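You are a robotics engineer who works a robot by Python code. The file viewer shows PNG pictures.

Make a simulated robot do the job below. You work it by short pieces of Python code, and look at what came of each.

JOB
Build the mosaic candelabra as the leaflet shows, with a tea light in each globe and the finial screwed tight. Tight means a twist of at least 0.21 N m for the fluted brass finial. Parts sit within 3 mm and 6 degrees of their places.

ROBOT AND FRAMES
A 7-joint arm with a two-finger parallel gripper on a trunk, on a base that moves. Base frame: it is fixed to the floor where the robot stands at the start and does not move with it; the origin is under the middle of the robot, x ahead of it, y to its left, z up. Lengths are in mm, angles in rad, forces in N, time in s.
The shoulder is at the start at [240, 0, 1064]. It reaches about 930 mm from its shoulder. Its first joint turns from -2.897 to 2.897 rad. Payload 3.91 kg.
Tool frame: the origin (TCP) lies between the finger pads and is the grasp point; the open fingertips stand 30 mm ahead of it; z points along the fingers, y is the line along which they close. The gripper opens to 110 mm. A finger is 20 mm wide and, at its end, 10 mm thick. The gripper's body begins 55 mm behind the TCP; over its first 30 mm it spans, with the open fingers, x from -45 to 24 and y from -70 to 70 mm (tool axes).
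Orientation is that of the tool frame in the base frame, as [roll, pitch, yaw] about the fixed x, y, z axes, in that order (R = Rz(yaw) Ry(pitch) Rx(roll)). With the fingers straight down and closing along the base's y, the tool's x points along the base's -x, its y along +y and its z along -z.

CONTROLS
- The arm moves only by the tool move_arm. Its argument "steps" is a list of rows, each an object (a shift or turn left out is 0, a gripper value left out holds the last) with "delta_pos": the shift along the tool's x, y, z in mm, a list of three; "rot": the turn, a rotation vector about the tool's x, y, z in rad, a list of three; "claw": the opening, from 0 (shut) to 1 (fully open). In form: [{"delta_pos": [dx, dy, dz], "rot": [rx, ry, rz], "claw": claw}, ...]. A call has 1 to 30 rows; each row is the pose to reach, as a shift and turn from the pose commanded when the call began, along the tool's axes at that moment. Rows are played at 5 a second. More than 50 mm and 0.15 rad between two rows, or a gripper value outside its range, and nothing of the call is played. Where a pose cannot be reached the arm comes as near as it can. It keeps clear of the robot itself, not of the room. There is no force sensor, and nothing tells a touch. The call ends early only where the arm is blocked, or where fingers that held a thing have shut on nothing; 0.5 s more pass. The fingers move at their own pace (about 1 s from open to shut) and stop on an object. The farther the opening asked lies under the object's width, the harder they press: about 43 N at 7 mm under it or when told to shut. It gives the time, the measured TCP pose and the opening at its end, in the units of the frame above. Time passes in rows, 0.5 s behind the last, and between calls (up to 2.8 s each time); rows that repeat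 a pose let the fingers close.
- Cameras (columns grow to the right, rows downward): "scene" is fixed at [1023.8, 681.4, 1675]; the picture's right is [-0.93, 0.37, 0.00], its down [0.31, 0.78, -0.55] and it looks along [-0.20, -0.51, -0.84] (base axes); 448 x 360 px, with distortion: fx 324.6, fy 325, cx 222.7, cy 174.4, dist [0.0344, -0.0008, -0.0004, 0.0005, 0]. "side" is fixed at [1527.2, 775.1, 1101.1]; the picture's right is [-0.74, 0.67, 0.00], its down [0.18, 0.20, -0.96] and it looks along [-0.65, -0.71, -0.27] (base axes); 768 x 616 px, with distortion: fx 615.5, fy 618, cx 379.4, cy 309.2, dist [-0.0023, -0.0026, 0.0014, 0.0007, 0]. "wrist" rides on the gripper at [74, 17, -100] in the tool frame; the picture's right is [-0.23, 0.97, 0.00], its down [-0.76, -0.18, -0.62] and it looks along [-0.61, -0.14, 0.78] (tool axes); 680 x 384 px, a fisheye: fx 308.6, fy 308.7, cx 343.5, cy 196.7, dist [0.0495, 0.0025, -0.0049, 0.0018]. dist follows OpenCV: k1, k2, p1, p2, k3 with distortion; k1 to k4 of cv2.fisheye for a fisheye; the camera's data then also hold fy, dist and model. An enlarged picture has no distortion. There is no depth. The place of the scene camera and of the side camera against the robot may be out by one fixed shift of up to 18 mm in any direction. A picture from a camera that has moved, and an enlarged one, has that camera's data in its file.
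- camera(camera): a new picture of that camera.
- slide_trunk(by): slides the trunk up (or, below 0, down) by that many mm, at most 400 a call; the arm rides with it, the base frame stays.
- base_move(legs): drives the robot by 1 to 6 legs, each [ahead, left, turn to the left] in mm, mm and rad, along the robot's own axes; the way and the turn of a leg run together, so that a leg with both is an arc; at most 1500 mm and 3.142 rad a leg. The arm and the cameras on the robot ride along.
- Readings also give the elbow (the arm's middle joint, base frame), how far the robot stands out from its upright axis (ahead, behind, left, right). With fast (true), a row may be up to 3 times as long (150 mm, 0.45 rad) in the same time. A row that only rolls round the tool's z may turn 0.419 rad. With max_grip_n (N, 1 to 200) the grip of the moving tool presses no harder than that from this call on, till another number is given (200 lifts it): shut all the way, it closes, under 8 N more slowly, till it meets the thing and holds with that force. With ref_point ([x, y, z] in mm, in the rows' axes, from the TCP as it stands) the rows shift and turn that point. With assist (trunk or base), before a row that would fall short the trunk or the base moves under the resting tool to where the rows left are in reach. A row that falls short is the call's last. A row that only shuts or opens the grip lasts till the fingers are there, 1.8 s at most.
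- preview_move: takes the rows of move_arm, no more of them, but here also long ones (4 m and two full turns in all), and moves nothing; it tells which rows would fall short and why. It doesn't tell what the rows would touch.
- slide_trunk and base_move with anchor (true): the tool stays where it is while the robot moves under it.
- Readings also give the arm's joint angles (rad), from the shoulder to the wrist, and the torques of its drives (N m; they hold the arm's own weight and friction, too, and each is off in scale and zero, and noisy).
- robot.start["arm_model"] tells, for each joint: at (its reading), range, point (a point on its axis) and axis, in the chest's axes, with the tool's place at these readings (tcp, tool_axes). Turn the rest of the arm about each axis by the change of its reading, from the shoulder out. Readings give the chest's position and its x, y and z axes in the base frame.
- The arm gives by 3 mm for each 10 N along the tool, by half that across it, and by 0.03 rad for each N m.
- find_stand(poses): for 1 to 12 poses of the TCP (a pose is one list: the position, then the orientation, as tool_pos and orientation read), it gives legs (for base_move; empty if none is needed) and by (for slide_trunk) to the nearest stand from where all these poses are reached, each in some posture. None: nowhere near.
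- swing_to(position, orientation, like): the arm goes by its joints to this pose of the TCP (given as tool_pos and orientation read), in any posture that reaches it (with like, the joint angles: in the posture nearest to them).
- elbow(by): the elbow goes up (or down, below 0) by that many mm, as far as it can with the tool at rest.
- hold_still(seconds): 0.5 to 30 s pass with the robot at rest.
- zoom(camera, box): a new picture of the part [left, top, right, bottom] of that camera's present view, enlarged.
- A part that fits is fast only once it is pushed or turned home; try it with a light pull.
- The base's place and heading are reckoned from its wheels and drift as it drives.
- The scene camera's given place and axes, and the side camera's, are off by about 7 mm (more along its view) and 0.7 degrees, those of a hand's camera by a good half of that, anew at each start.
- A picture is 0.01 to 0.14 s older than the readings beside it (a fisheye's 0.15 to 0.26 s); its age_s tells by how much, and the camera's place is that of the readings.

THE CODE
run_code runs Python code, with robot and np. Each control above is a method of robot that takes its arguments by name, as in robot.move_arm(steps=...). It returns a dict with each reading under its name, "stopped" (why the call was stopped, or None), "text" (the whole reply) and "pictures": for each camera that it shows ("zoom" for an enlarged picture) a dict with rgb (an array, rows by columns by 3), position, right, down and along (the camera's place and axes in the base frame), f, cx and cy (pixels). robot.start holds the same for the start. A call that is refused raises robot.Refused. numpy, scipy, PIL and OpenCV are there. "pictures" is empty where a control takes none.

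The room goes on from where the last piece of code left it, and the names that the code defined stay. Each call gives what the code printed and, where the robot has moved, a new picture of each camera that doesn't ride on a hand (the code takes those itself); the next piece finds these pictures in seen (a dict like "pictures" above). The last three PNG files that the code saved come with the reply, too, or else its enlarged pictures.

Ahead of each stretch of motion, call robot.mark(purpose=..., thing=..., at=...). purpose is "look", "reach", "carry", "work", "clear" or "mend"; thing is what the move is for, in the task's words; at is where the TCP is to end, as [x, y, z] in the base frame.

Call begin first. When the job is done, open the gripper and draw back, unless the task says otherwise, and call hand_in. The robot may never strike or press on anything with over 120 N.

Request:
begin()

```text
The code runs in /workdir/runs/start0.
t: 0.0
tool_pos: [470.0, 347.3, 1091.3]
orientation: [-3.141, -0.001, -3.141]
grip_width: 109.9
joint angles: [-2.011, 1.883, 1.164, 1.899, -2.012, -1.831, -0.012]
joint torques: [0.47, 14.16, -7.56, -3.18, -0.14, -0.19, -0.16]
elbow: [126.8, 319.8, 1190.4]
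trunk travel left (down, up): [-579.0, 103.0]
robot x, y, heading: [-0.6, 2.8, -0.001]
stands out: [515.0, 340.0, 418.0, 340.0]
chest position: [140.1, 1.1, 1064.1]
chest axes: [[1.0, 0.0, 0.0], [0.0, 1.0, 0.0], [0.0, 0.0, 1.0]]
at 0 s; pictures: scene, side
```

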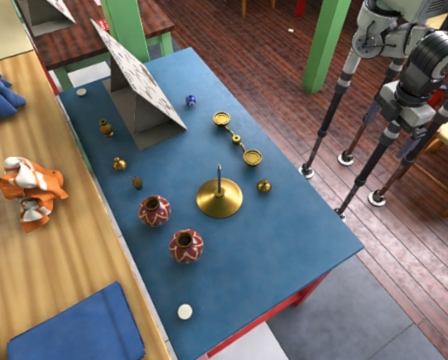

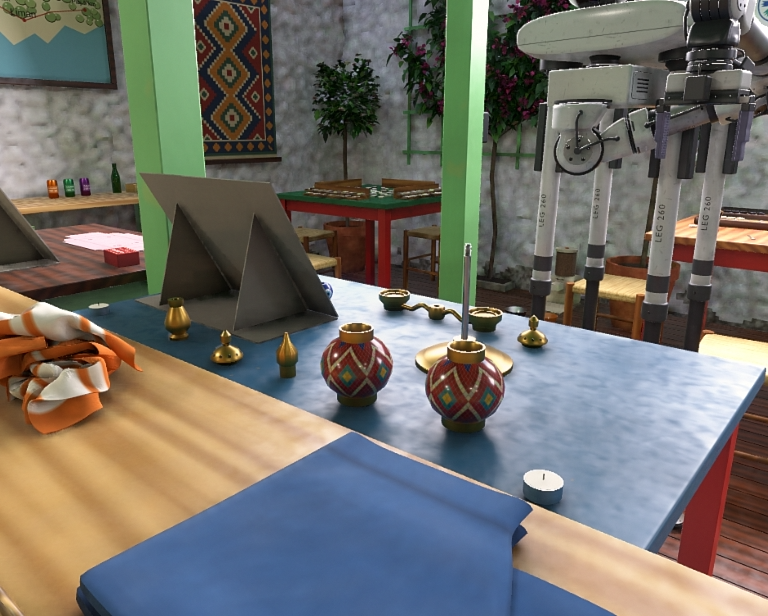

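```python
from PIL import Image
import cv2, json
print(robot.start.keys())
print(robot.start['text'])
print(robot.start['arm_model'])
r=robot.camera(camera='wrist')
p=r['pictures']['wrist']
print({k:v for k,v in p.items() if k!='rgb'})
Image.fromarray(p['rgb']).save('w0.png')
for n in ['scene','side']:
    p=robot.start['pictures'][n]
    print({k:v for k,v in p.items() if k!='rgb'})
r=robot.zoom(camera='scene',box=[70,10,210,160])
p=r['pictures']['zoom']; print({k:v for k,v in p.items() if k!='rgb'}, p['rgb'].shape)
Image.fromarray(p['rgb']).save('z0.png')
```

```text
dict_keys(['stopped', 'text', 't', 'tool_pos', 'orientation', 'grip_width', 'joint angles', 'joint torques', 'elbow', 'trunk travel left (down, up)', 'robot x, y, heading', 'stands out', 'chest position', 'chest axes', 'pictures', 'arm_model'])
t: 0.0
tool_pos: [470.0, 347.3, 1091.3]
orientation: [-3.141, -0.001, -3.141]
grip_width: 109.9
joint angles: [-2.011, 1.883, 1.164, 1.899, -2.012, -1.831, -0.012]
joint torques: [0.47, 14.16, -7.56, -3.18, -0.14, -0.19, -0.16]
elbow: [126.8, 319.8, 1190.4]
trunk travel left (down, up): [-579.0, 103.0]
robot x, y, heading: [-0.6, 2.8, -0.001]
stands out: [515.0, 340.0, 418.0, 340.0]
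chest position: [140.1, 1.1, 1064.1]
chest axes: [[1.0, 0.0, 0.0], [0.0, 1.0, 0.0], [0.0, 0.0, 1.0]]
{'at': [-2.0101, 1.88408, 1.16344, 1.89822, -2.01219, -1.8312, -0.01239], 'range': [[-2.86234, 2.86234], [-1.15192, 2.16421], [-2.56563, 2.56563], [0.03491, 2.56563], [-2.86234, 2.86234], [-2.00713, 2.00713], [-3.00197, 3.00197]], 'point': [[100.0, 0.0, 100.0], [100.0, 0.0, 0.0], [56.3, 93.0, 33.3], [-14.5, 319.8, 124.2], [93.3, 350.4, 168.5], [329.8, 347.6, 231.6], [329.8, 347.6, 161.6]], 'axis': [[0.0, 0.0, -1.0], [0.9051, 0.4253, 0.0], [-0.4046, 0.861, 0.3081], [0.2382, 0.4245, -0.8735], [0.9661, -0.0118, 0.2577], [-0.0121, -0.9999, -0.0002], [0.0003, 0.0002, -1.0]], 'slides': [False, False, False, False, False, False, False], 'tcp': [329.9, 347.6, 26.6], 'tool_axes': [[-1.0, -0.0003, -0.0003], [-0.0003, 1.0, 0.0002], [0.0003, 0.0002, -1.0]]}
{'position': array([ 397.9,  365.7, 1189.3]), 'right': array([0.2269, 0.9739, 0.0022]), 'down': array([ 0.7619, -0.1789,  0.6226]), 'along': array([ 0.6067, -0.1397, -0.7826]), 'f': 308.6, 'cx': 343.5, 'cy': 196.7, 'fy': 308.7, 'dist': array([ 0.0495,  0.0025, -0.0049,  0.0018]), 'model': 'fisheye', 'age_s': 0.228}
{'position': array([1023.8,  681.4, 1675. ]), 'right': array([-0.9273,  0.3742,  0.    ]), 'down': array([ 0.3134,  0.7765, -0.5466]), 'along': array([-0.2046, -0.5069, -0.8374]), 'f': 324.6, 'cx': 222.7, 'cy': 174.4, 'fy': 325.0, 'dist': array([ 0.0344, -0.0008, -0.0004,  0.0005,  0.    ]), 'model': 'radial', 'age_s': 0.06}
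{'position': array([1527.2,  775.1, 1101.1]), 'right': array([-0.7416,  0.6708,  0.    ]), 'down': array([ 0.1822,  0.2014, -0.9624]), 'along': array([-0.6456, -0.7137, -0.2716]), 'f': 615.5, 'cx': 379.4, 'cy': 309.2, 'fy': 618.0, 'dist': array([-0.0023, -0.0026,  0.0014,  0.0007,  0.    ]), 'model': 'radial', 'age_s': 0.057}
{'position': array([1023.8,  681.4, 1675. ]), 'right': array([-0.9273,  0.3742,  0.    ]), 'down': array([ 0.3134,  0.7765, -0.5466]), 'along': array([-0.2046, -0.5069, -0.8374]), 'f': 783.8, 'cx': 422.2, 'cy': 392.8, 'age_s': 0.06} (358, 448, 3)
at 0 s; pictures: w0.png, z0.png
```

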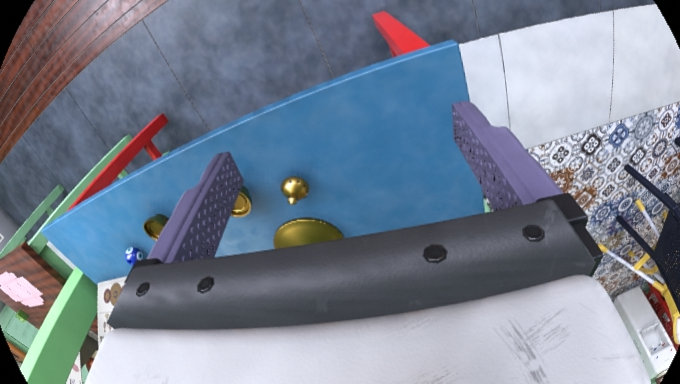

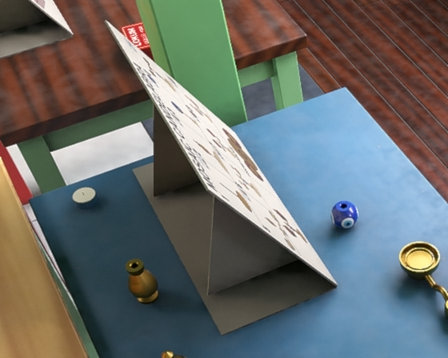

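```python
Z={}
def zoom(cam,box,name,scale=2):
    r=robot.zoom(camera=cam,box=box)
    p=r['pictures']['zoom']; Z[name]=p
    im=Image.fromarray(p['rgb'])
    if scale!=1: im=im.resize((im.width*scale,im.height*scale),Image.LANCZOS)
    im.save(name+'.png')
    print(name,p['rgb'].shape,p['f'],p['cx'],p['cy'])
    return p
zoom('scene',[115,62,190,122],'z1')
zoom('scene',[195,105,285,177],'z2')
zoom('scene',[95,110,195,200],'z3')
```

```text
z1 (358, 448, 3) 1948.8 643.7 670.7
z2 (358, 448, 3) 1617.8 138.1 345.1
z3 (358, 448, 3) 1295.4 532.5 256.2
at 0 s; pictures: z1.png, z2.png, z3.png
```

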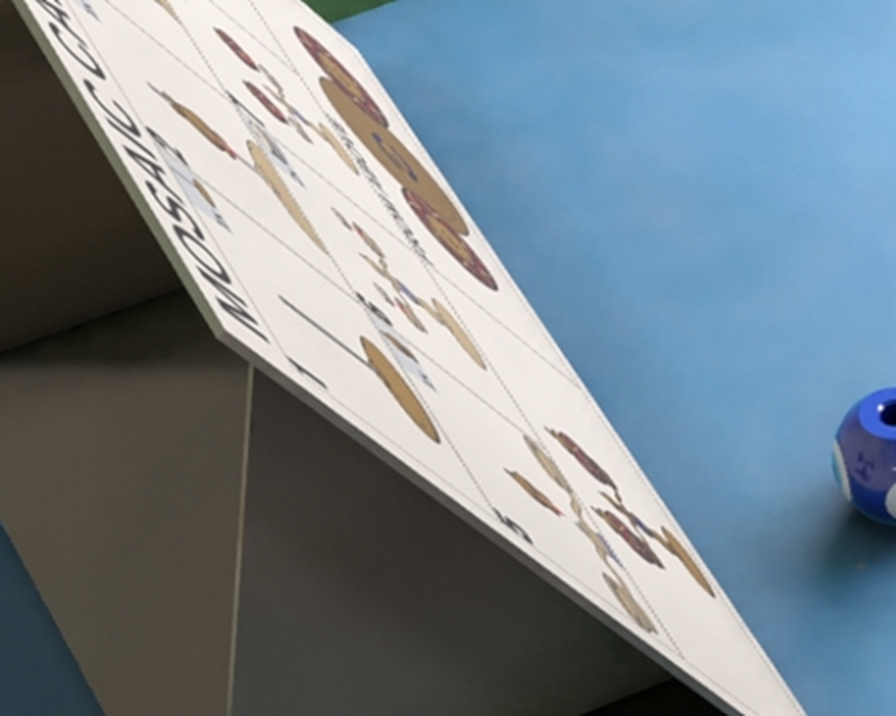

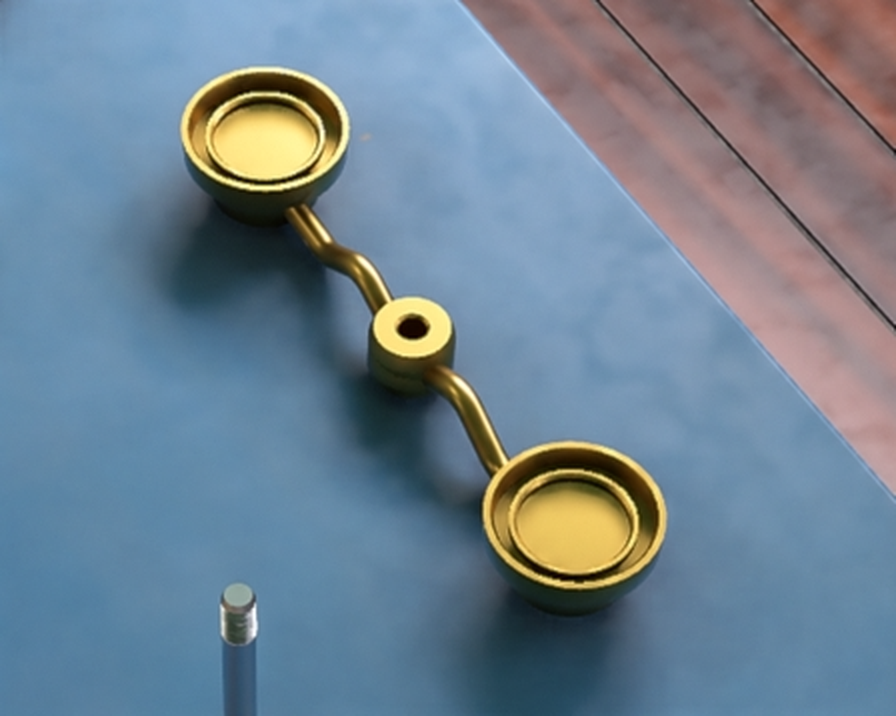

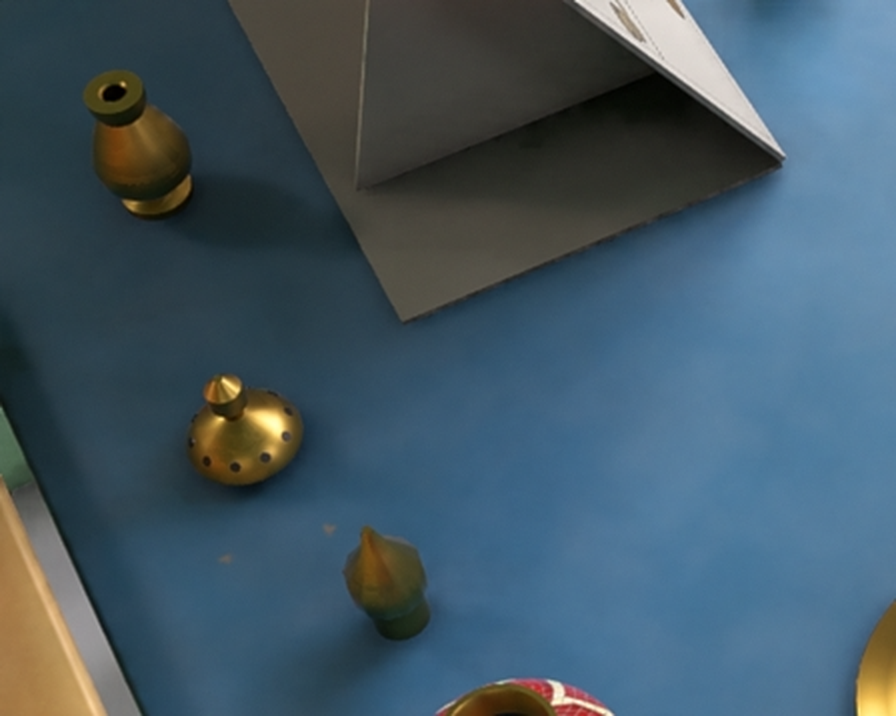

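```python
zoom('side',[150,270,320,406],'s1',1)
zoom('side',[360,230,560,390],'s2',1)
zoom('side',[310,290,520,458],'s3',1)
```

```text
s1 (614, 768, 3) 2775.4 1035.8 178.3
s2 (614, 768, 3) 2362.8 74.5 304.3
s3 (614, 768, 3) 2251.5 253.7 71.3
at 0 s; pictures: s1.png, s2.png, s3.png
```

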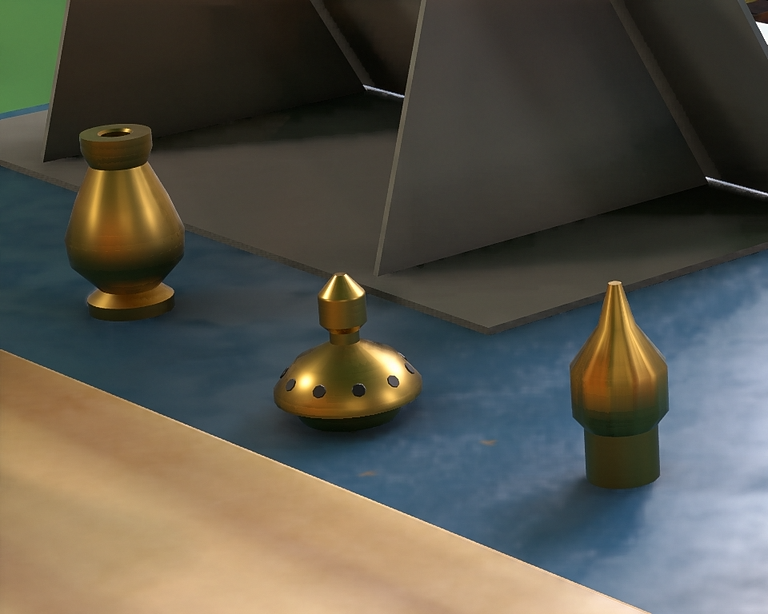

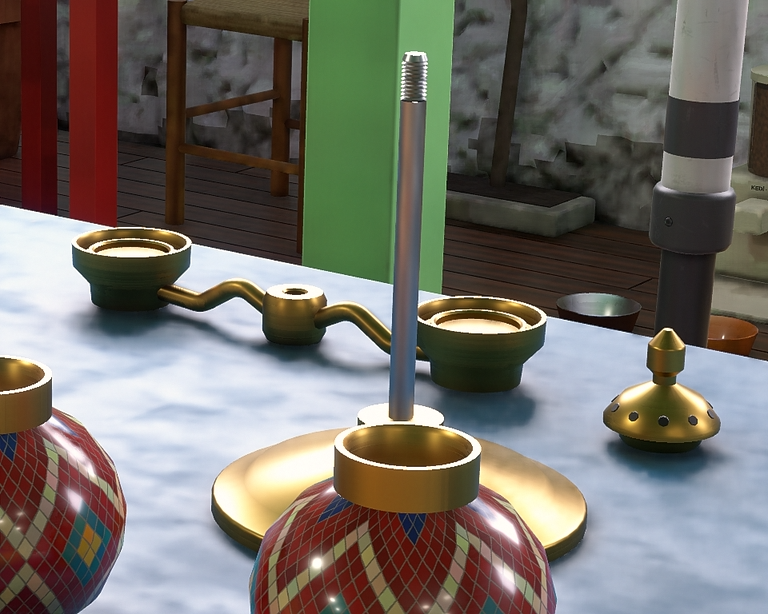

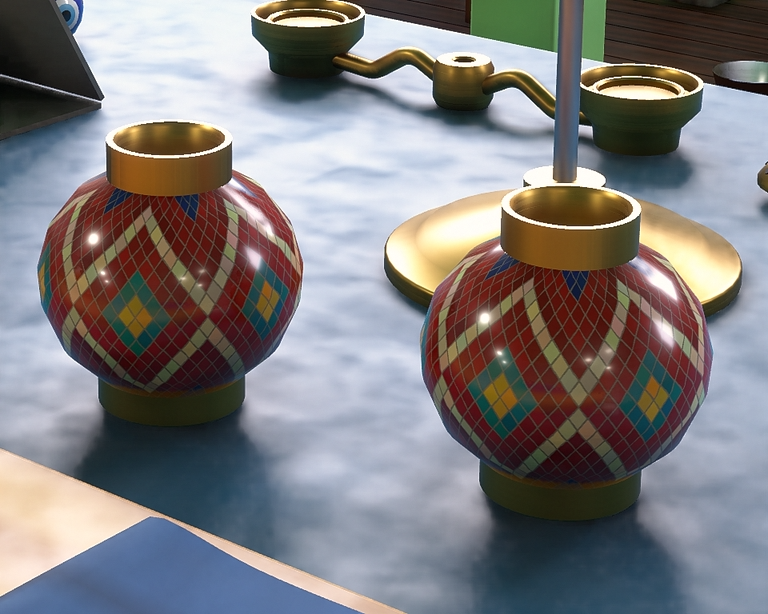

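```python
def ray(p,u,v):
    f=p['f']; fy=p.get('fy',f)
    K=np.array([[f,0,p['cx']],[0,fy,p['cy']],[0,0,1.]])
    pt=np.array([[[u,v]]],float)
    if p.get('model')=='fisheye':
        xd=(u-p['cx'])/f; yd=(v-p['cy'])/fy; td=np.hypot(xd,yd); k=p['dist']; t=td
        for i in range(20):
            t-= (t*(1+k[0]*t**2+k[1]*t**4+k[2]*t**6+k[3]*t**8)-td)/(1+3*k[0]*t**2+5*k[1]*t**4+7*k[2]*t**6+9*k[3]*t**8)
        s=np.sin(t)/max(td,1e-9)
        d=xd*s*np.array(p['right'])+yd*s*np.array(p['down'])+np.cos(t)*np.array(p['along'])
        return np.array(p['position'],float), d/np.linalg.norm(d)
    elif 'dist' in p:
        x,y=cv2.undistortPoints(pt,K,np.array(p['dist']))[0,0]
    else:
        x=(u-p['cx'])/f; y=(v-p['cy'])/fy
    d=x*np.array(p['right'])+y*np.array(p['down'])+np.array(p['along'])
    return np.array(p['position'],float), d/np.linalg.norm(d)
def proj(p,X):
    X=np.atleast_2d(X)-np.array(p['position'])
    x=X@p['right']; y=X@p['down']; z=X@p['along']
    f=p['f']; fy=p.get('fy',f)
    if p.get('model')=='fisheye':
        r=np.hypot(x,y); t=np.arctan2(r,z); k=p['dist']
        td=t*(1+k[0]*t**2+k[1]*t**4+k[2]*t**6+k[3]*t**8)
        a=x/r*td; b=y/r*td
    else:
        a=x/z;b=y/z
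        if 'dist' in p:
            k1,k2,p1,p2,k3=p['dist']; r2=a*a+b*b; s=1+k1*r2+k2*r2**2+k3*r2**3
            a,b=a*s+2*p1*a*b+p2*(r2+2*a*a), b*s+p1*(r2+2*b*b)+2*p2*a*b
    return np.stack([f*a+p['cx'],fy*b+p['cy']],1)
def tri(*obs):
    A=np.zeros((3,3));b=np.zeros(3);rs=[]
    for p,u,v in obs:
        o,d=ray(p,u,v); M=np.eye(3)-np.outer(d,d); A+=M;b+=M@o; rs.append((o,M))
    X=np.linalg.solve(A,b)
    return X.round(1),[round(float(np.linalg.norm(M@(X-o))),1) for o,M in rs]
def onz(p,u,v,z):
    o,d=ray(p,u,v); return o+d*(z-o[2])/d[2]
S0=robot.start['pictures']['scene']; D0=robot.start['pictures']['side']
print('rod tip',tri((Z['z2'],238/2,595/2),(Z['s2'],415,53)))
print('hub top',tri((Z['z2'],412/2,326/2),(Z['s2'],294,291)))
print('cup far',tri((Z['z2'],265/2,130/2),(Z['s2'],131,241)))
print('cup near',tri((Z['z2'],574/2,516/2),(Z['s2'],479,315)))
print('baluster top',tri((Z['z3'],114/2,92/2),(Z['s1'],115,131)))
print('cap tip',tri((Z['z3'],222/2,377/2),(Z['s1'],340,273)))
print('finial tip',tri((Z['z3'],367/2,530/2),(Z['s1'],615,283)))
print('card corner',tri((Z['z3'],403/2,321/2),(Z['s1'],488,332)))
print('table corner',tri((S0,364,247),(D0,766,368)))
print('tea1',tri((S0,184.5,311),(D0,543,479)))
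print('tea2',tri((S0,81.5,91),(D0,98,306)))
print('globe1',tri((S0,185,239),(Z['s3'],571,207)))
print('globe2',tri((S0,152,203),(Z['s3'],169,139)))
# mosaic of scene zooms for the leaflet
tiles=[]
for box in [[85,12,160,72],[100,45,175,105],[120,78,195,138]]:
    tiles.append(robot.zoom(camera='scene',box=box)['pictures']['zoom'])
for i,t in enumerate(tiles): Image.fromarray(t['rgb']).resize((896,716),Image.LANCZOS).save(f't{i}.png')
```

```text
rod tip (array([845.1, 210.9, 951.5]), [0.0, 0.0])
hub top (array([707.8,  26.9, 796.4]), [0.7, 0.7])
cup far (array([724.5, -70.1, 805.9]), [0.4, 0.4])
cup near (array([692.2, 127. , 802.6]), [0.9, 0.9])
baluster top (array([1118.9, -176.1,  842.2]), [0.8, 0.8])
cap tip (array([1110.2,  -26.6,  821.1]), [1.6, 1.6])
finial tip (array([1072. ,   78.3,  834.7]), [1.3, 1.3])
card corner (array([1034.5,  -65.2,  773.8]), [0.5, 0.5])
table corner (array([515.4, 519.6, 765.7]), [2.6, 2.6])
tea1 (array([1053.8,  490.1,  781.3]), [1.7, 1.7])
tea2 (array([1170.2, -414. ,  791.4]), [0.2, 0.2])
globe1 (array([994.8, 339.9, 863.5]), [1.7, 1.7])
globe2 (array([1047.6,  204. ,  865.4]), [2.1, 2.1])
at 0 s; pictures: t0.png, t1.png, t2.png
```

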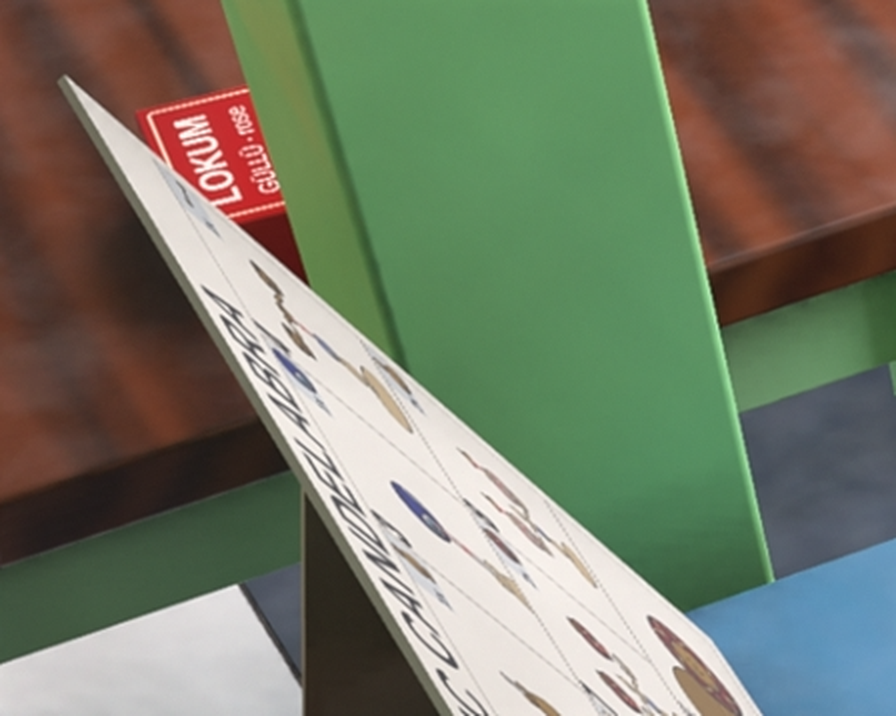

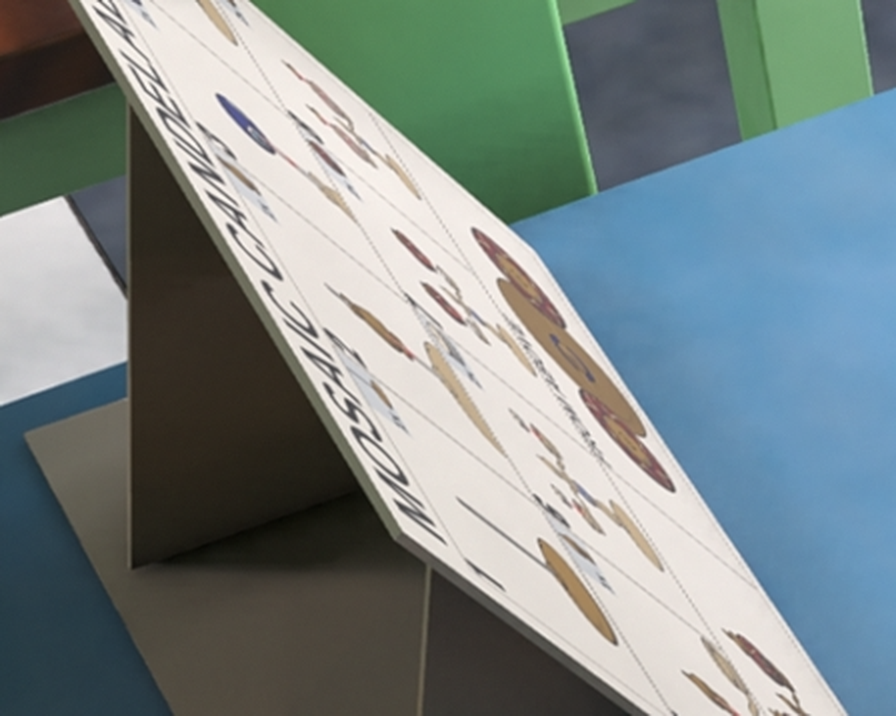

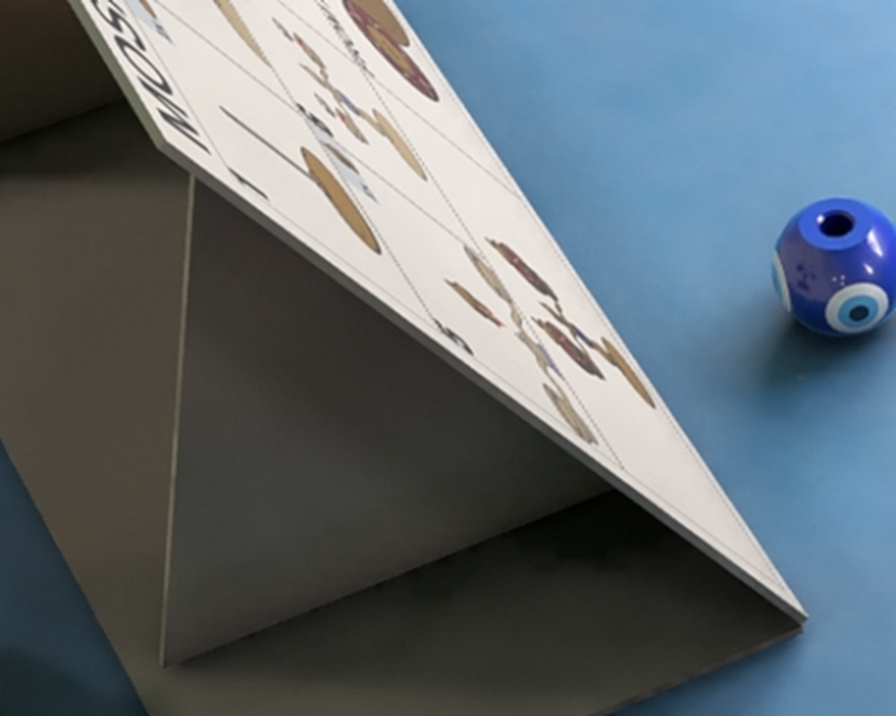

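```python
def nrm(p,u,v): return [(u/2-p['cx'])/p['f'],(v/2-p['cy'])/p['f']]
TL=nrm(tiles[1],401,533); TR=nrm(tiles[0],66,75); BL=nrm(tiles[2],807,617); BR=nrm(tiles[1],534,250)
W,H=1600,1130
Hm=cv2.getPerspectiveTransform(np.float32([[0,0],[W,0],[W,H],[0,H]]),np.float32([TL,TR,BR,BL]))
uu,vv=np.meshgrid(np.arange(W),np.arange(H))
q=np.stack([uu,vv,np.ones_like(uu)],-1)@Hm.T; q=q[...,:2]/q[...,2:]
acc=np.zeros((H,W,3));wt=np.zeros((H,W,1))
more=list(tiles)
for k in range(4):
  for box in [[85,12,160,72],[100,45,175,105],[120,78,195,138]]:
    b=[box[0]+k*1.3-2,box[1]+k*0.7-2,box[2]+k*1.3-2,box[3]+k*0.7-2]
    more.append(robot.zoom(camera='scene',box=[int(round(x)) for x in b])['pictures']['zoom'])
for t in more:
    mx=(q[...,0]*t['f']+t['cx']).astype('f4'); my=(q[...,1]*t['f']+t['cy']).astype('f4')
    im=cv2.remap(t['rgb'],mx,my,cv2.INTER_CUBIC); m=((mx>2)&(mx<445)&(my>2)&(my<355))[...,None]
    acc+=im*m;wt+=m
Image.fromarray((acc/np.maximum(wt,1)).astype('u1')).save('leaf.png')
```

```text
at 0 s; pictures: leaf.png
```

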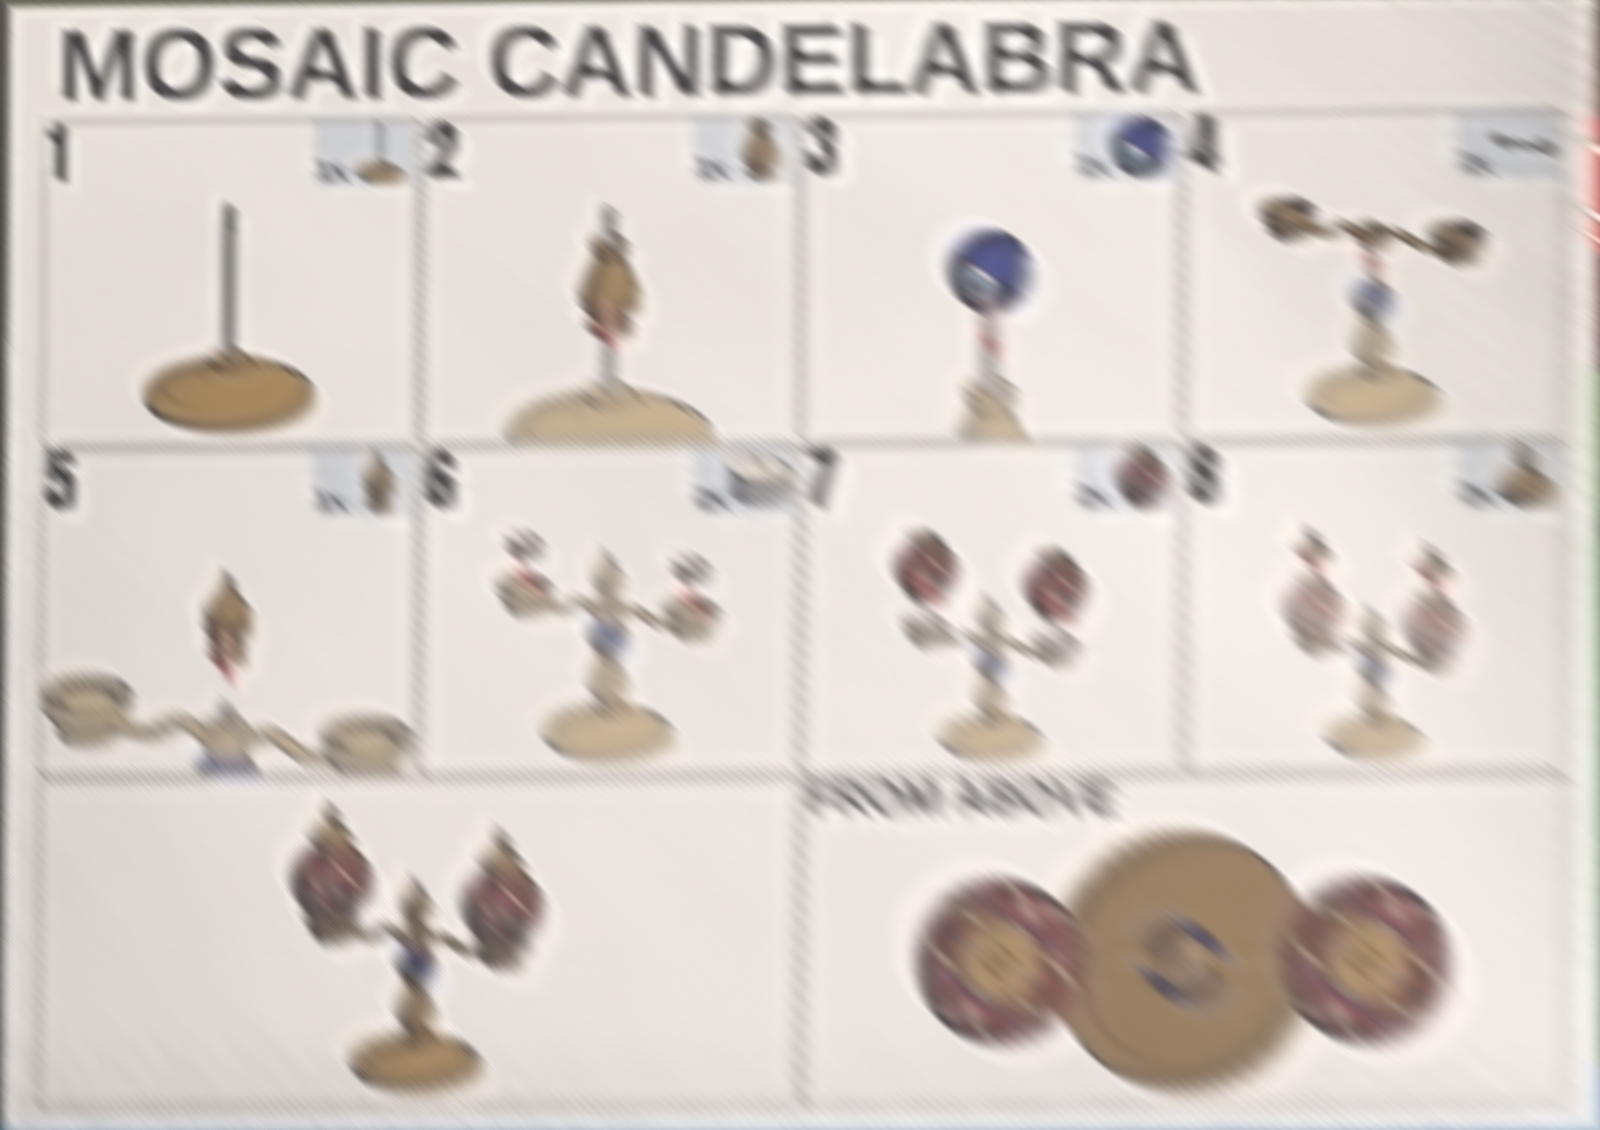

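```python
for n,(u,v) in dict(c1=(364,247),c2=(191,47),c3=(60,94),c4=(178,359),c5=(197,357)).items(): print(n,onz(S0,u,v,770).round())
for n,(u,v) in dict(f1=(306,172),f2=(346,159),f3=(377,199)).items(): print(n,onz(S0,u,v,15).round())
print('bead top',onz(tiles[2],835/2,224/2,808).round())
print('leaf TL',tri((tiles[1],398/2,537/2),(D0,270,182)))
print('leaf TR',tri((tiles[0],62/2,78/2),(D0,139,173)))
print('leaf BL',tri((tiles[2],805/2,620/2),(D0,338,317)))
print('cap2',tri((S0,265,183),(Z['s2'],667,329)))
zoom('side',[480,0,768,330],'s1',1)
zoom('scene',[290,0,448,230],'z1',2)
zoom('scene',[180,150,280,230],'z2',2)
```

```text
c1 [518. 518. 770.]
c2 [ 681. -545.  770.]
c3 [1254. -454.  770.]
c4 [1101.  585.  770.]
c5 [1058.  599.  770.]
f1 [ 139. -149.   15.]
f2 [-141. -141.   15.]
f3 [-144.  167.   15.]
bead top [ 796. -213.  808.]
leaf TL (array([ 994.9,  -68.9, 1030.2]), [0.4, 0.4])
leaf TR (array([1047.5, -464. , 1030. ]), [0.6, 0.6])
leaf BL (array([851.2, -86.7, 777.9]), [0.2, 0.2])
cap2 (array([707.4, 241. , 822.5]), [2.5, 2.5])
s1 (614, 768, 3) 1145.4 37.9 575.8
z1 (358, 448, 3) 511.4 83.7 271.0
z2 (358, 448, 3) 1456.0 191.3 109.3
at 0 s; pictures: s1.png, z1.png, z2.png
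```

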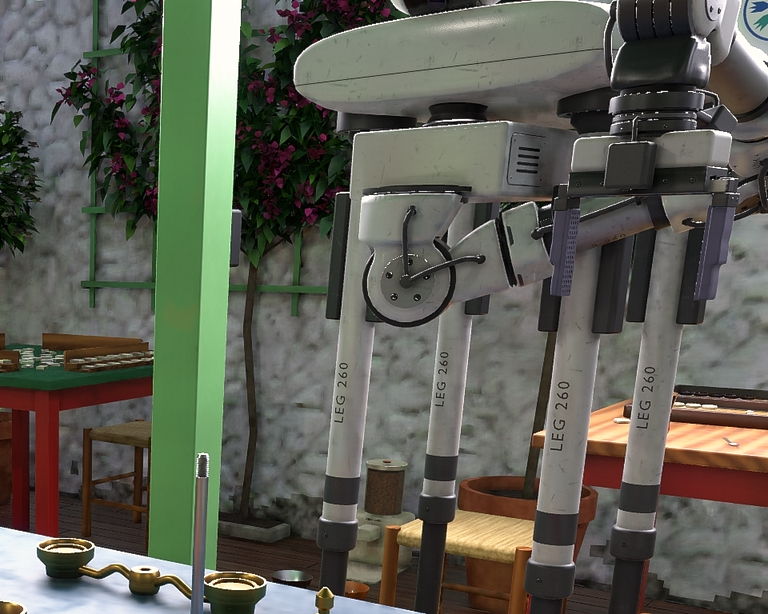

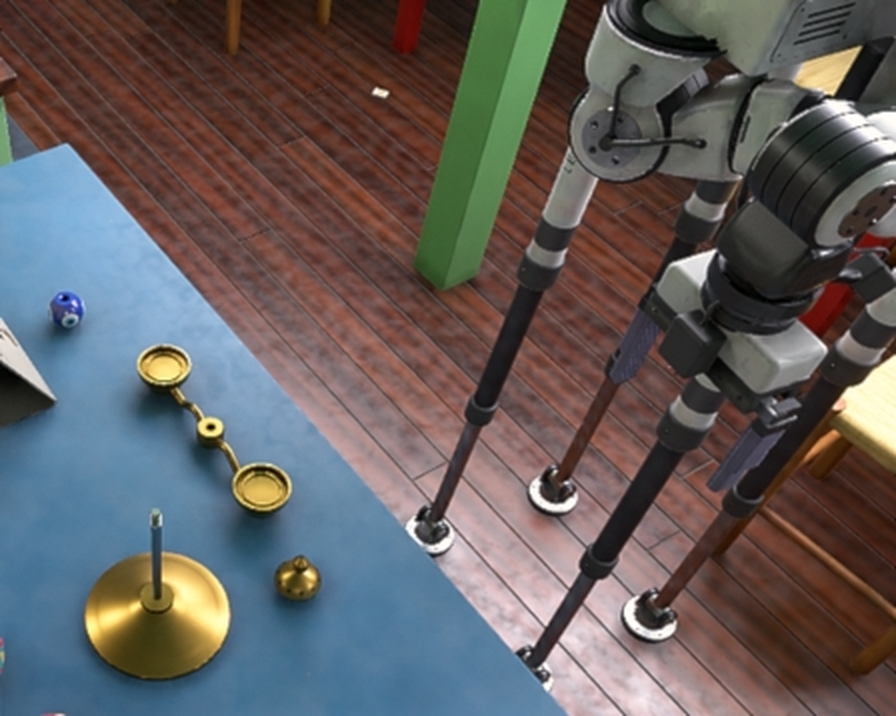

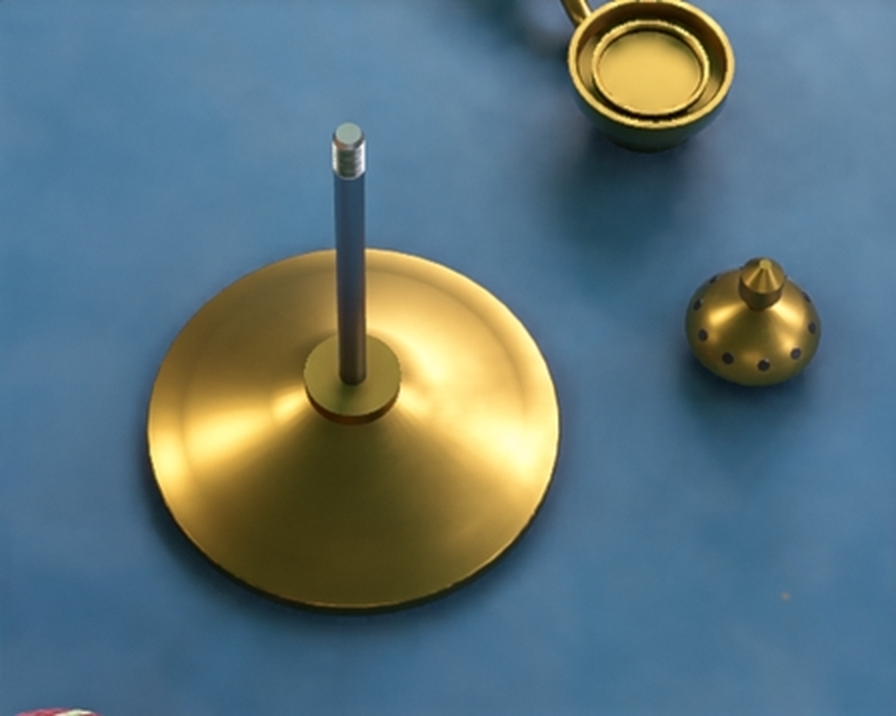

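```python
SZ={'scene':(448,360),'side':(768,616),'wrist':(680,384)}
def zat(cam,X,mag=6,base=None):
    p=base if base is not None else {'scene':S0,'side':D0}.get(cam)
    if p is None: p=robot.camera(camera='wrist')['pictures']['wrist']
    u,v=proj(p,np.array(X,float))[0]; W,H=SZ[cam]; w=W/mag;h=H/mag
    l=min(max(u-w/2,0),W-w); t=min(max(v-h/2,0),H-h)
    return robot.zoom(camera=cam,box=[int(round(l)),int(round(t)),int(round(l+w)),int(round(t+h))])['pictures']['zoom']
P0=dict(rod=(845,211,930),base=(845,211,800),bal=(1119,-176,810),bead=(796,-213,795),hub=(708,27,790),cupR=(724,-70,795),cupL=(692,127,795),fin=(1072,78,803),tea1=(1054,490,775),tea2=(1170,-414,785),g1=(995,340,818),g2=(1048,204,818),cap1=(1110,-27,797),cap2=(707,241,797))
ZS={k:zat('scene',v) for k,v in P0.items()}
ZD={k:zat('side',v) for k,v in P0.items()}
def sheet(ps,name,cols=2,scale=1):
    ims=[Image.fromarray(p['rgb'] if isinstance(p,dict) else p) for p in ps]
    ims=[i.resize((int(i.width*scale),int(i.height*scale)),Image.LANCZOS) for i in ims] if scale!=1 else ims
    w=max(i.width for i in ims);h=max(i.height for i in ims)
    o=Image.new('RGB',(w*cols,h*((len(ims)+cols-1)//cols)))
    for k,i in enumerate(ims): o.paste(i,(w*(k%cols),h*(k//cols)))
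    o.save(name+'.png')
sheet([ZD[k] for k in ['rod','bal']],'a')
sheet([ZD[k] for k in ['fin','cap1']],'b')
sheet([ZD[k] for k in ['tea1','hub']],'c')
for k in ZD: print(k,ZD[k]['f'],ZD[k]['cx'],ZD[k]['cy'],ZS[k]['f'],ZS[k]['cx'],ZS[k]['cy'])
r=robot.preview_move(steps=[{'delta_pos':[-300,-100,0]}]); print(r)
```

```text
rod 3681.2 -145.9 609.4 1941.3 246.1 211.2
base 3693.5 -123.7 99.4 1940.2 243.2 68.1
bal 3681.8 1590.1 255.5 1946.7 922.6 455.8
bead 3681.2 733.3 418.8 1942.4 416.3 628.1
hub 3693.5 44.5 308.3 1940.2 141.5 390.1
cupR 3691.2 296.4 374.0 1940.2 231.3 503.0
cupL 3693.5 -243.9 266.6 1941.3 45.9 276.9
fin 3687.0 931.7 37.1 1941.3 734.6 133.7
tea1 3690.0 -601.6 -743.9 1948.8 452.4 -634.4
tea2 3672.4 2066.0 306.9 1949.4 1058.2 669.1
g1 3687.0 -134.6 -135.7 1946.7 443.4 -242.7
g2 3687.0 512.1 -16.7 1944.0 631.0 -33.7
cap1 3686.5 1297.5 88.3 1944.0 845.0 258.9
cap2 3684.2 -541.1 174.5 1944.0 -19.8 103.7
{'stopped': None, 'text': 'every row is in reach', 'every row is in reach': '', 'pictures': {}}
at 0 s; pictures: scene, side, a.png, b.png, c.png
```

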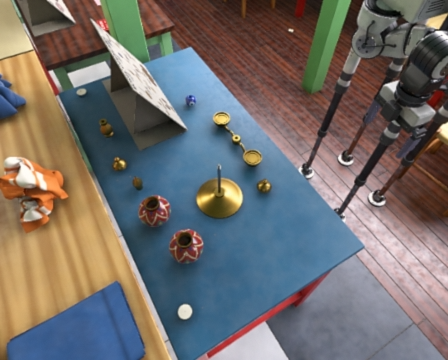

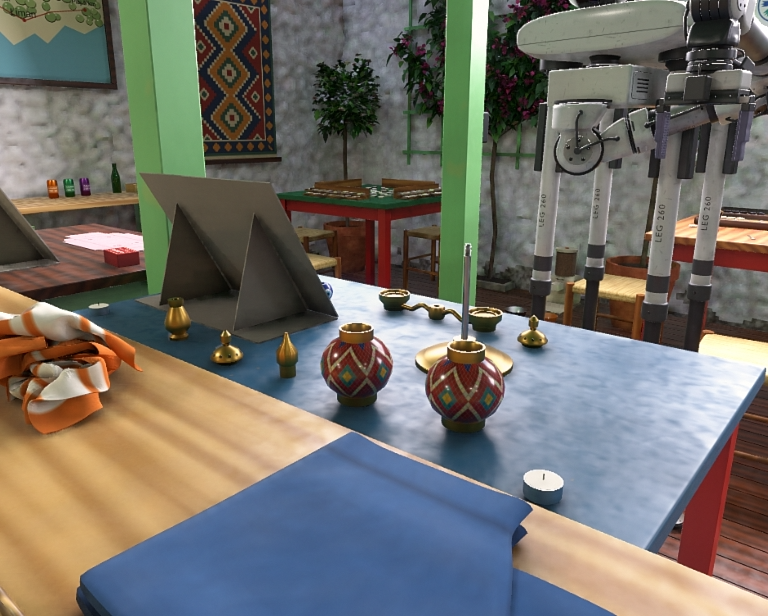

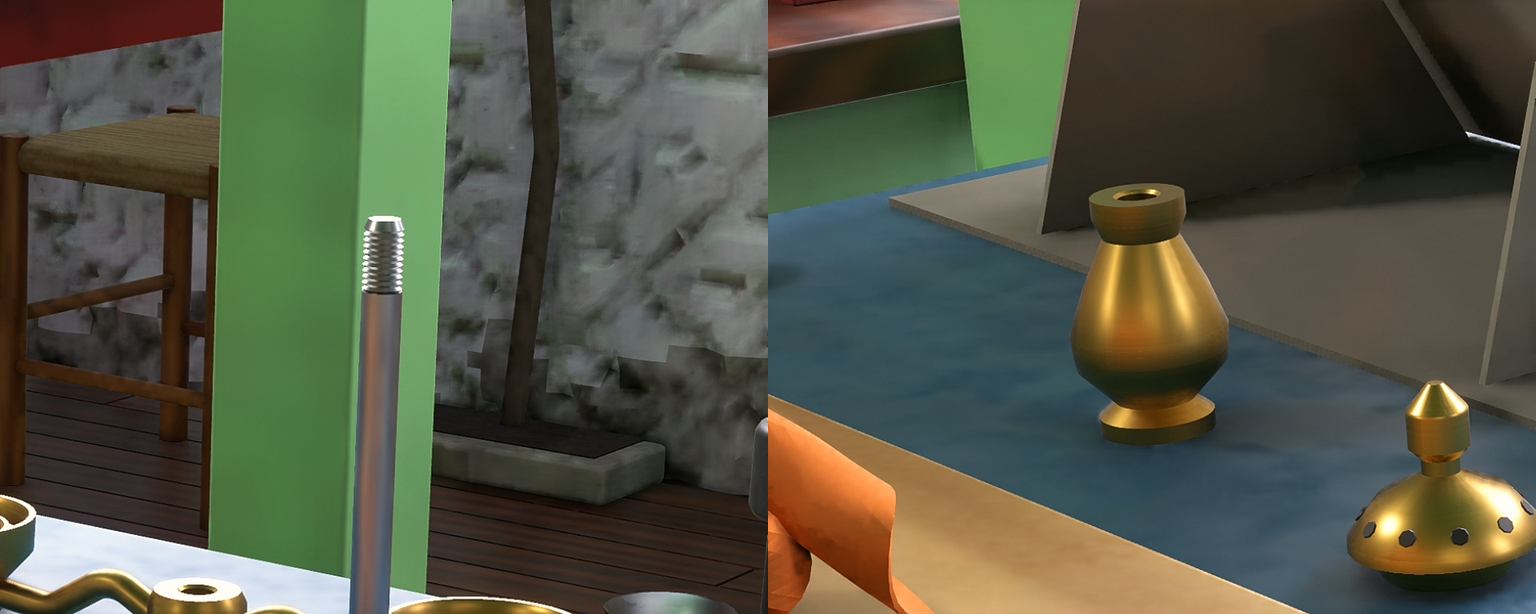

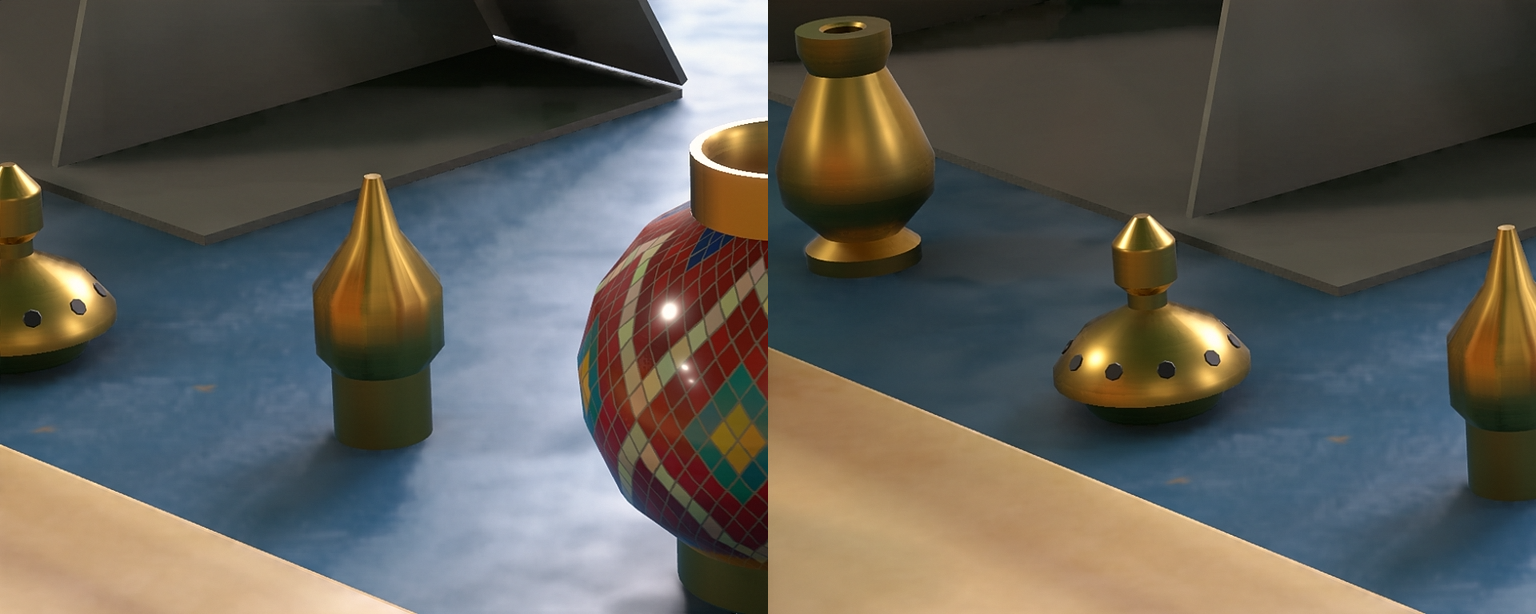

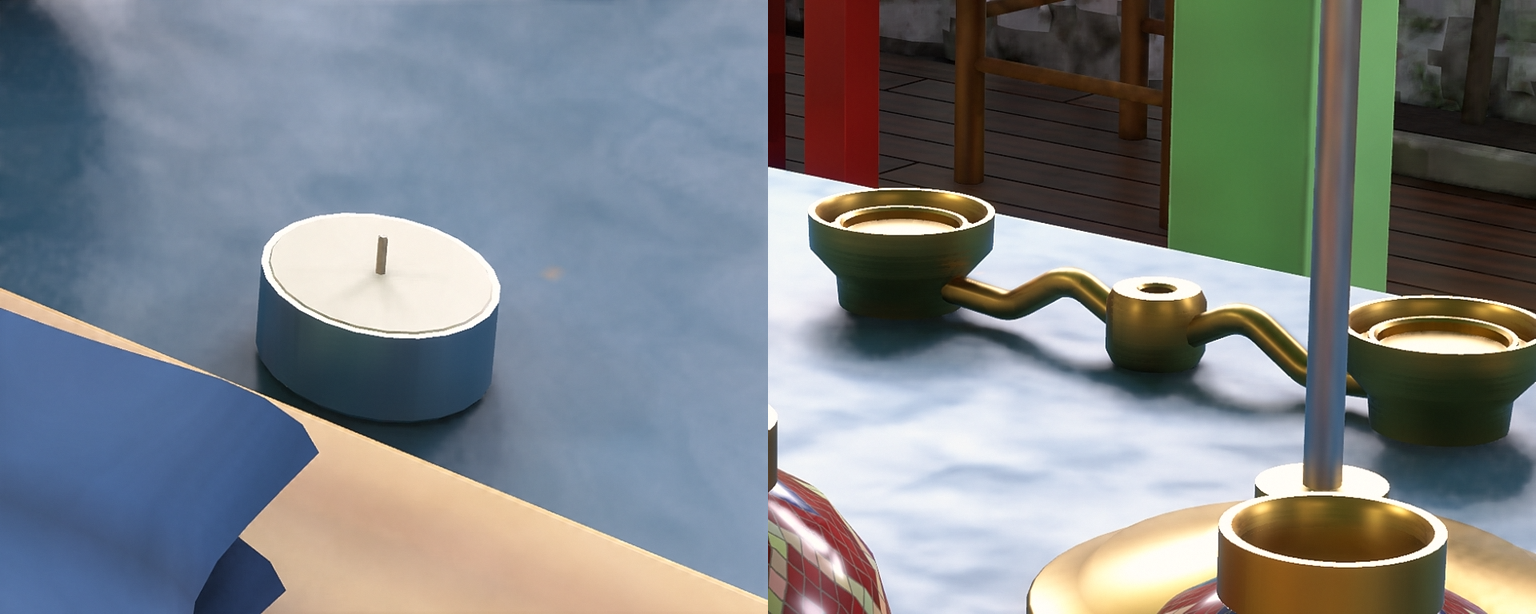

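```python
def warp(p,O,ex,ey,w,h,s):
    uu,vv=np.meshgrid((np.arange(int(w*s))/s-w/2),(h/2-np.arange(int(h*s))/s))
    X=np.array(O,float)+uu[...,None]*ex+vv[...,None]*ey
    q=proj(p,X.reshape(-1,3)).reshape(uu.shape+(2,)).astype('f4')
    return cv2.remap(np.ascontiguousarray(p['rgb']),q[...,0],q[...,1],cv2.INTER_CUBIC)
def grid(im,w,h,s,a0,b0,step=10):
    ov=im.copy()
    for a in np.arange(np.ceil((a0-w/2)/step)*step,a0+w/2,step):
        x=int(round((a-a0+w/2)*s)); cv2.line(ov,(x,0),(x,im.shape[0]),(0,255,0),1)
    for b in np.arange(np.ceil((b0-h/2)/step)*step,b0+h/2,step):
        y=int(round((h/2-(b-b0))*s)); cv2.line(ov,(0,y),(im.shape[1],y),(0,255,0),1)
    im=cv2.addWeighted(im,0.7,ov,0.3,0)
    for a in np.arange(np.ceil((a0-w/2)/step)*step,a0+w/2,step):
        x=int(round((a-a0+w/2)*s)); cv2.putText(im,'%d'%a,(x+2,12),0,0.4,(255,0,0),1)
    for b in np.arange(np.ceil((b0-h/2)/step)*step,b0+h/2,step):
        y=int(round((h/2-(b-b0))*s)); cv2.putText(im,'%d'%b,(2,y-2),0,0.4,(255,0,0),1)
    return im
def bill(p,O,w=80,h=90,s=6,g=True,gamma=1):
    d=np.array(O,float)-p['position']; d[2]=0; d/=np.linalg.norm(d)
    ex=np.array([d[1],-d[0],0]); im=warp(p,O,ex,np.array([0,0,1.]),w,h,s)
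    if gamma!=1: im=(255*(im/255.)**gamma).astype('u1')
    return grid(im,w,h,s,0,O[2]) if g else im
def top(p,O,w=80,h=80,s=6,g=True,circ=(),gamma=1):
    im=warp(p,O,np.array([1.,0,0]),np.array([0,1.,0]),w,h,s)
    if gamma!=1: im=(255*(im/255.)**gamma).astype('u1')
    if g: im=grid(im,w,h,s,O[0],O[1])
    for r in circ: cv2.circle(im,(int(w*s/2),int(h*s/2)),int(round(r*s)),(255,0,255),1,cv2.LINE_AA)
    return im
sheet([bill(ZD['bal'],(1118.9,-176.1,810)),bill(ZD['fin'],(1072,78.3,805)),bill(ZD['cap1'],(1110.2,-26.6,800)),
bill(ZD['rod'],(845.1,210.9,925)),bill(ZD['tea1'],(1053.8,490.1,785)),bill(ZD['hub'],(707.8,26.9,790))],'a',3)
sheet([bill(ZD['g1'],(994.8,339.9,815),110,120,5),bill(ZD['g2'],(1047.6,204,815),110,120,5),bill(ZD['cupL'],(692.2,127,790),110,120,5)],'b',3)
sheet([top(ZS['cupL'],(692.2,127,802.6)),top(ZS['hub'],(707.8,26.9,796.4)),top(ZS['bal'],(1118.9,-176.1,842.2)),top(ZS['bead'],(796,-213,808)),top(ZS['g1'],(994.8,339.9,863.5)),top(ZS['fin'],(1072,78,805))],'c',3)
```

```text
at 0 s; pictures: a.png, b.png, c.png
```

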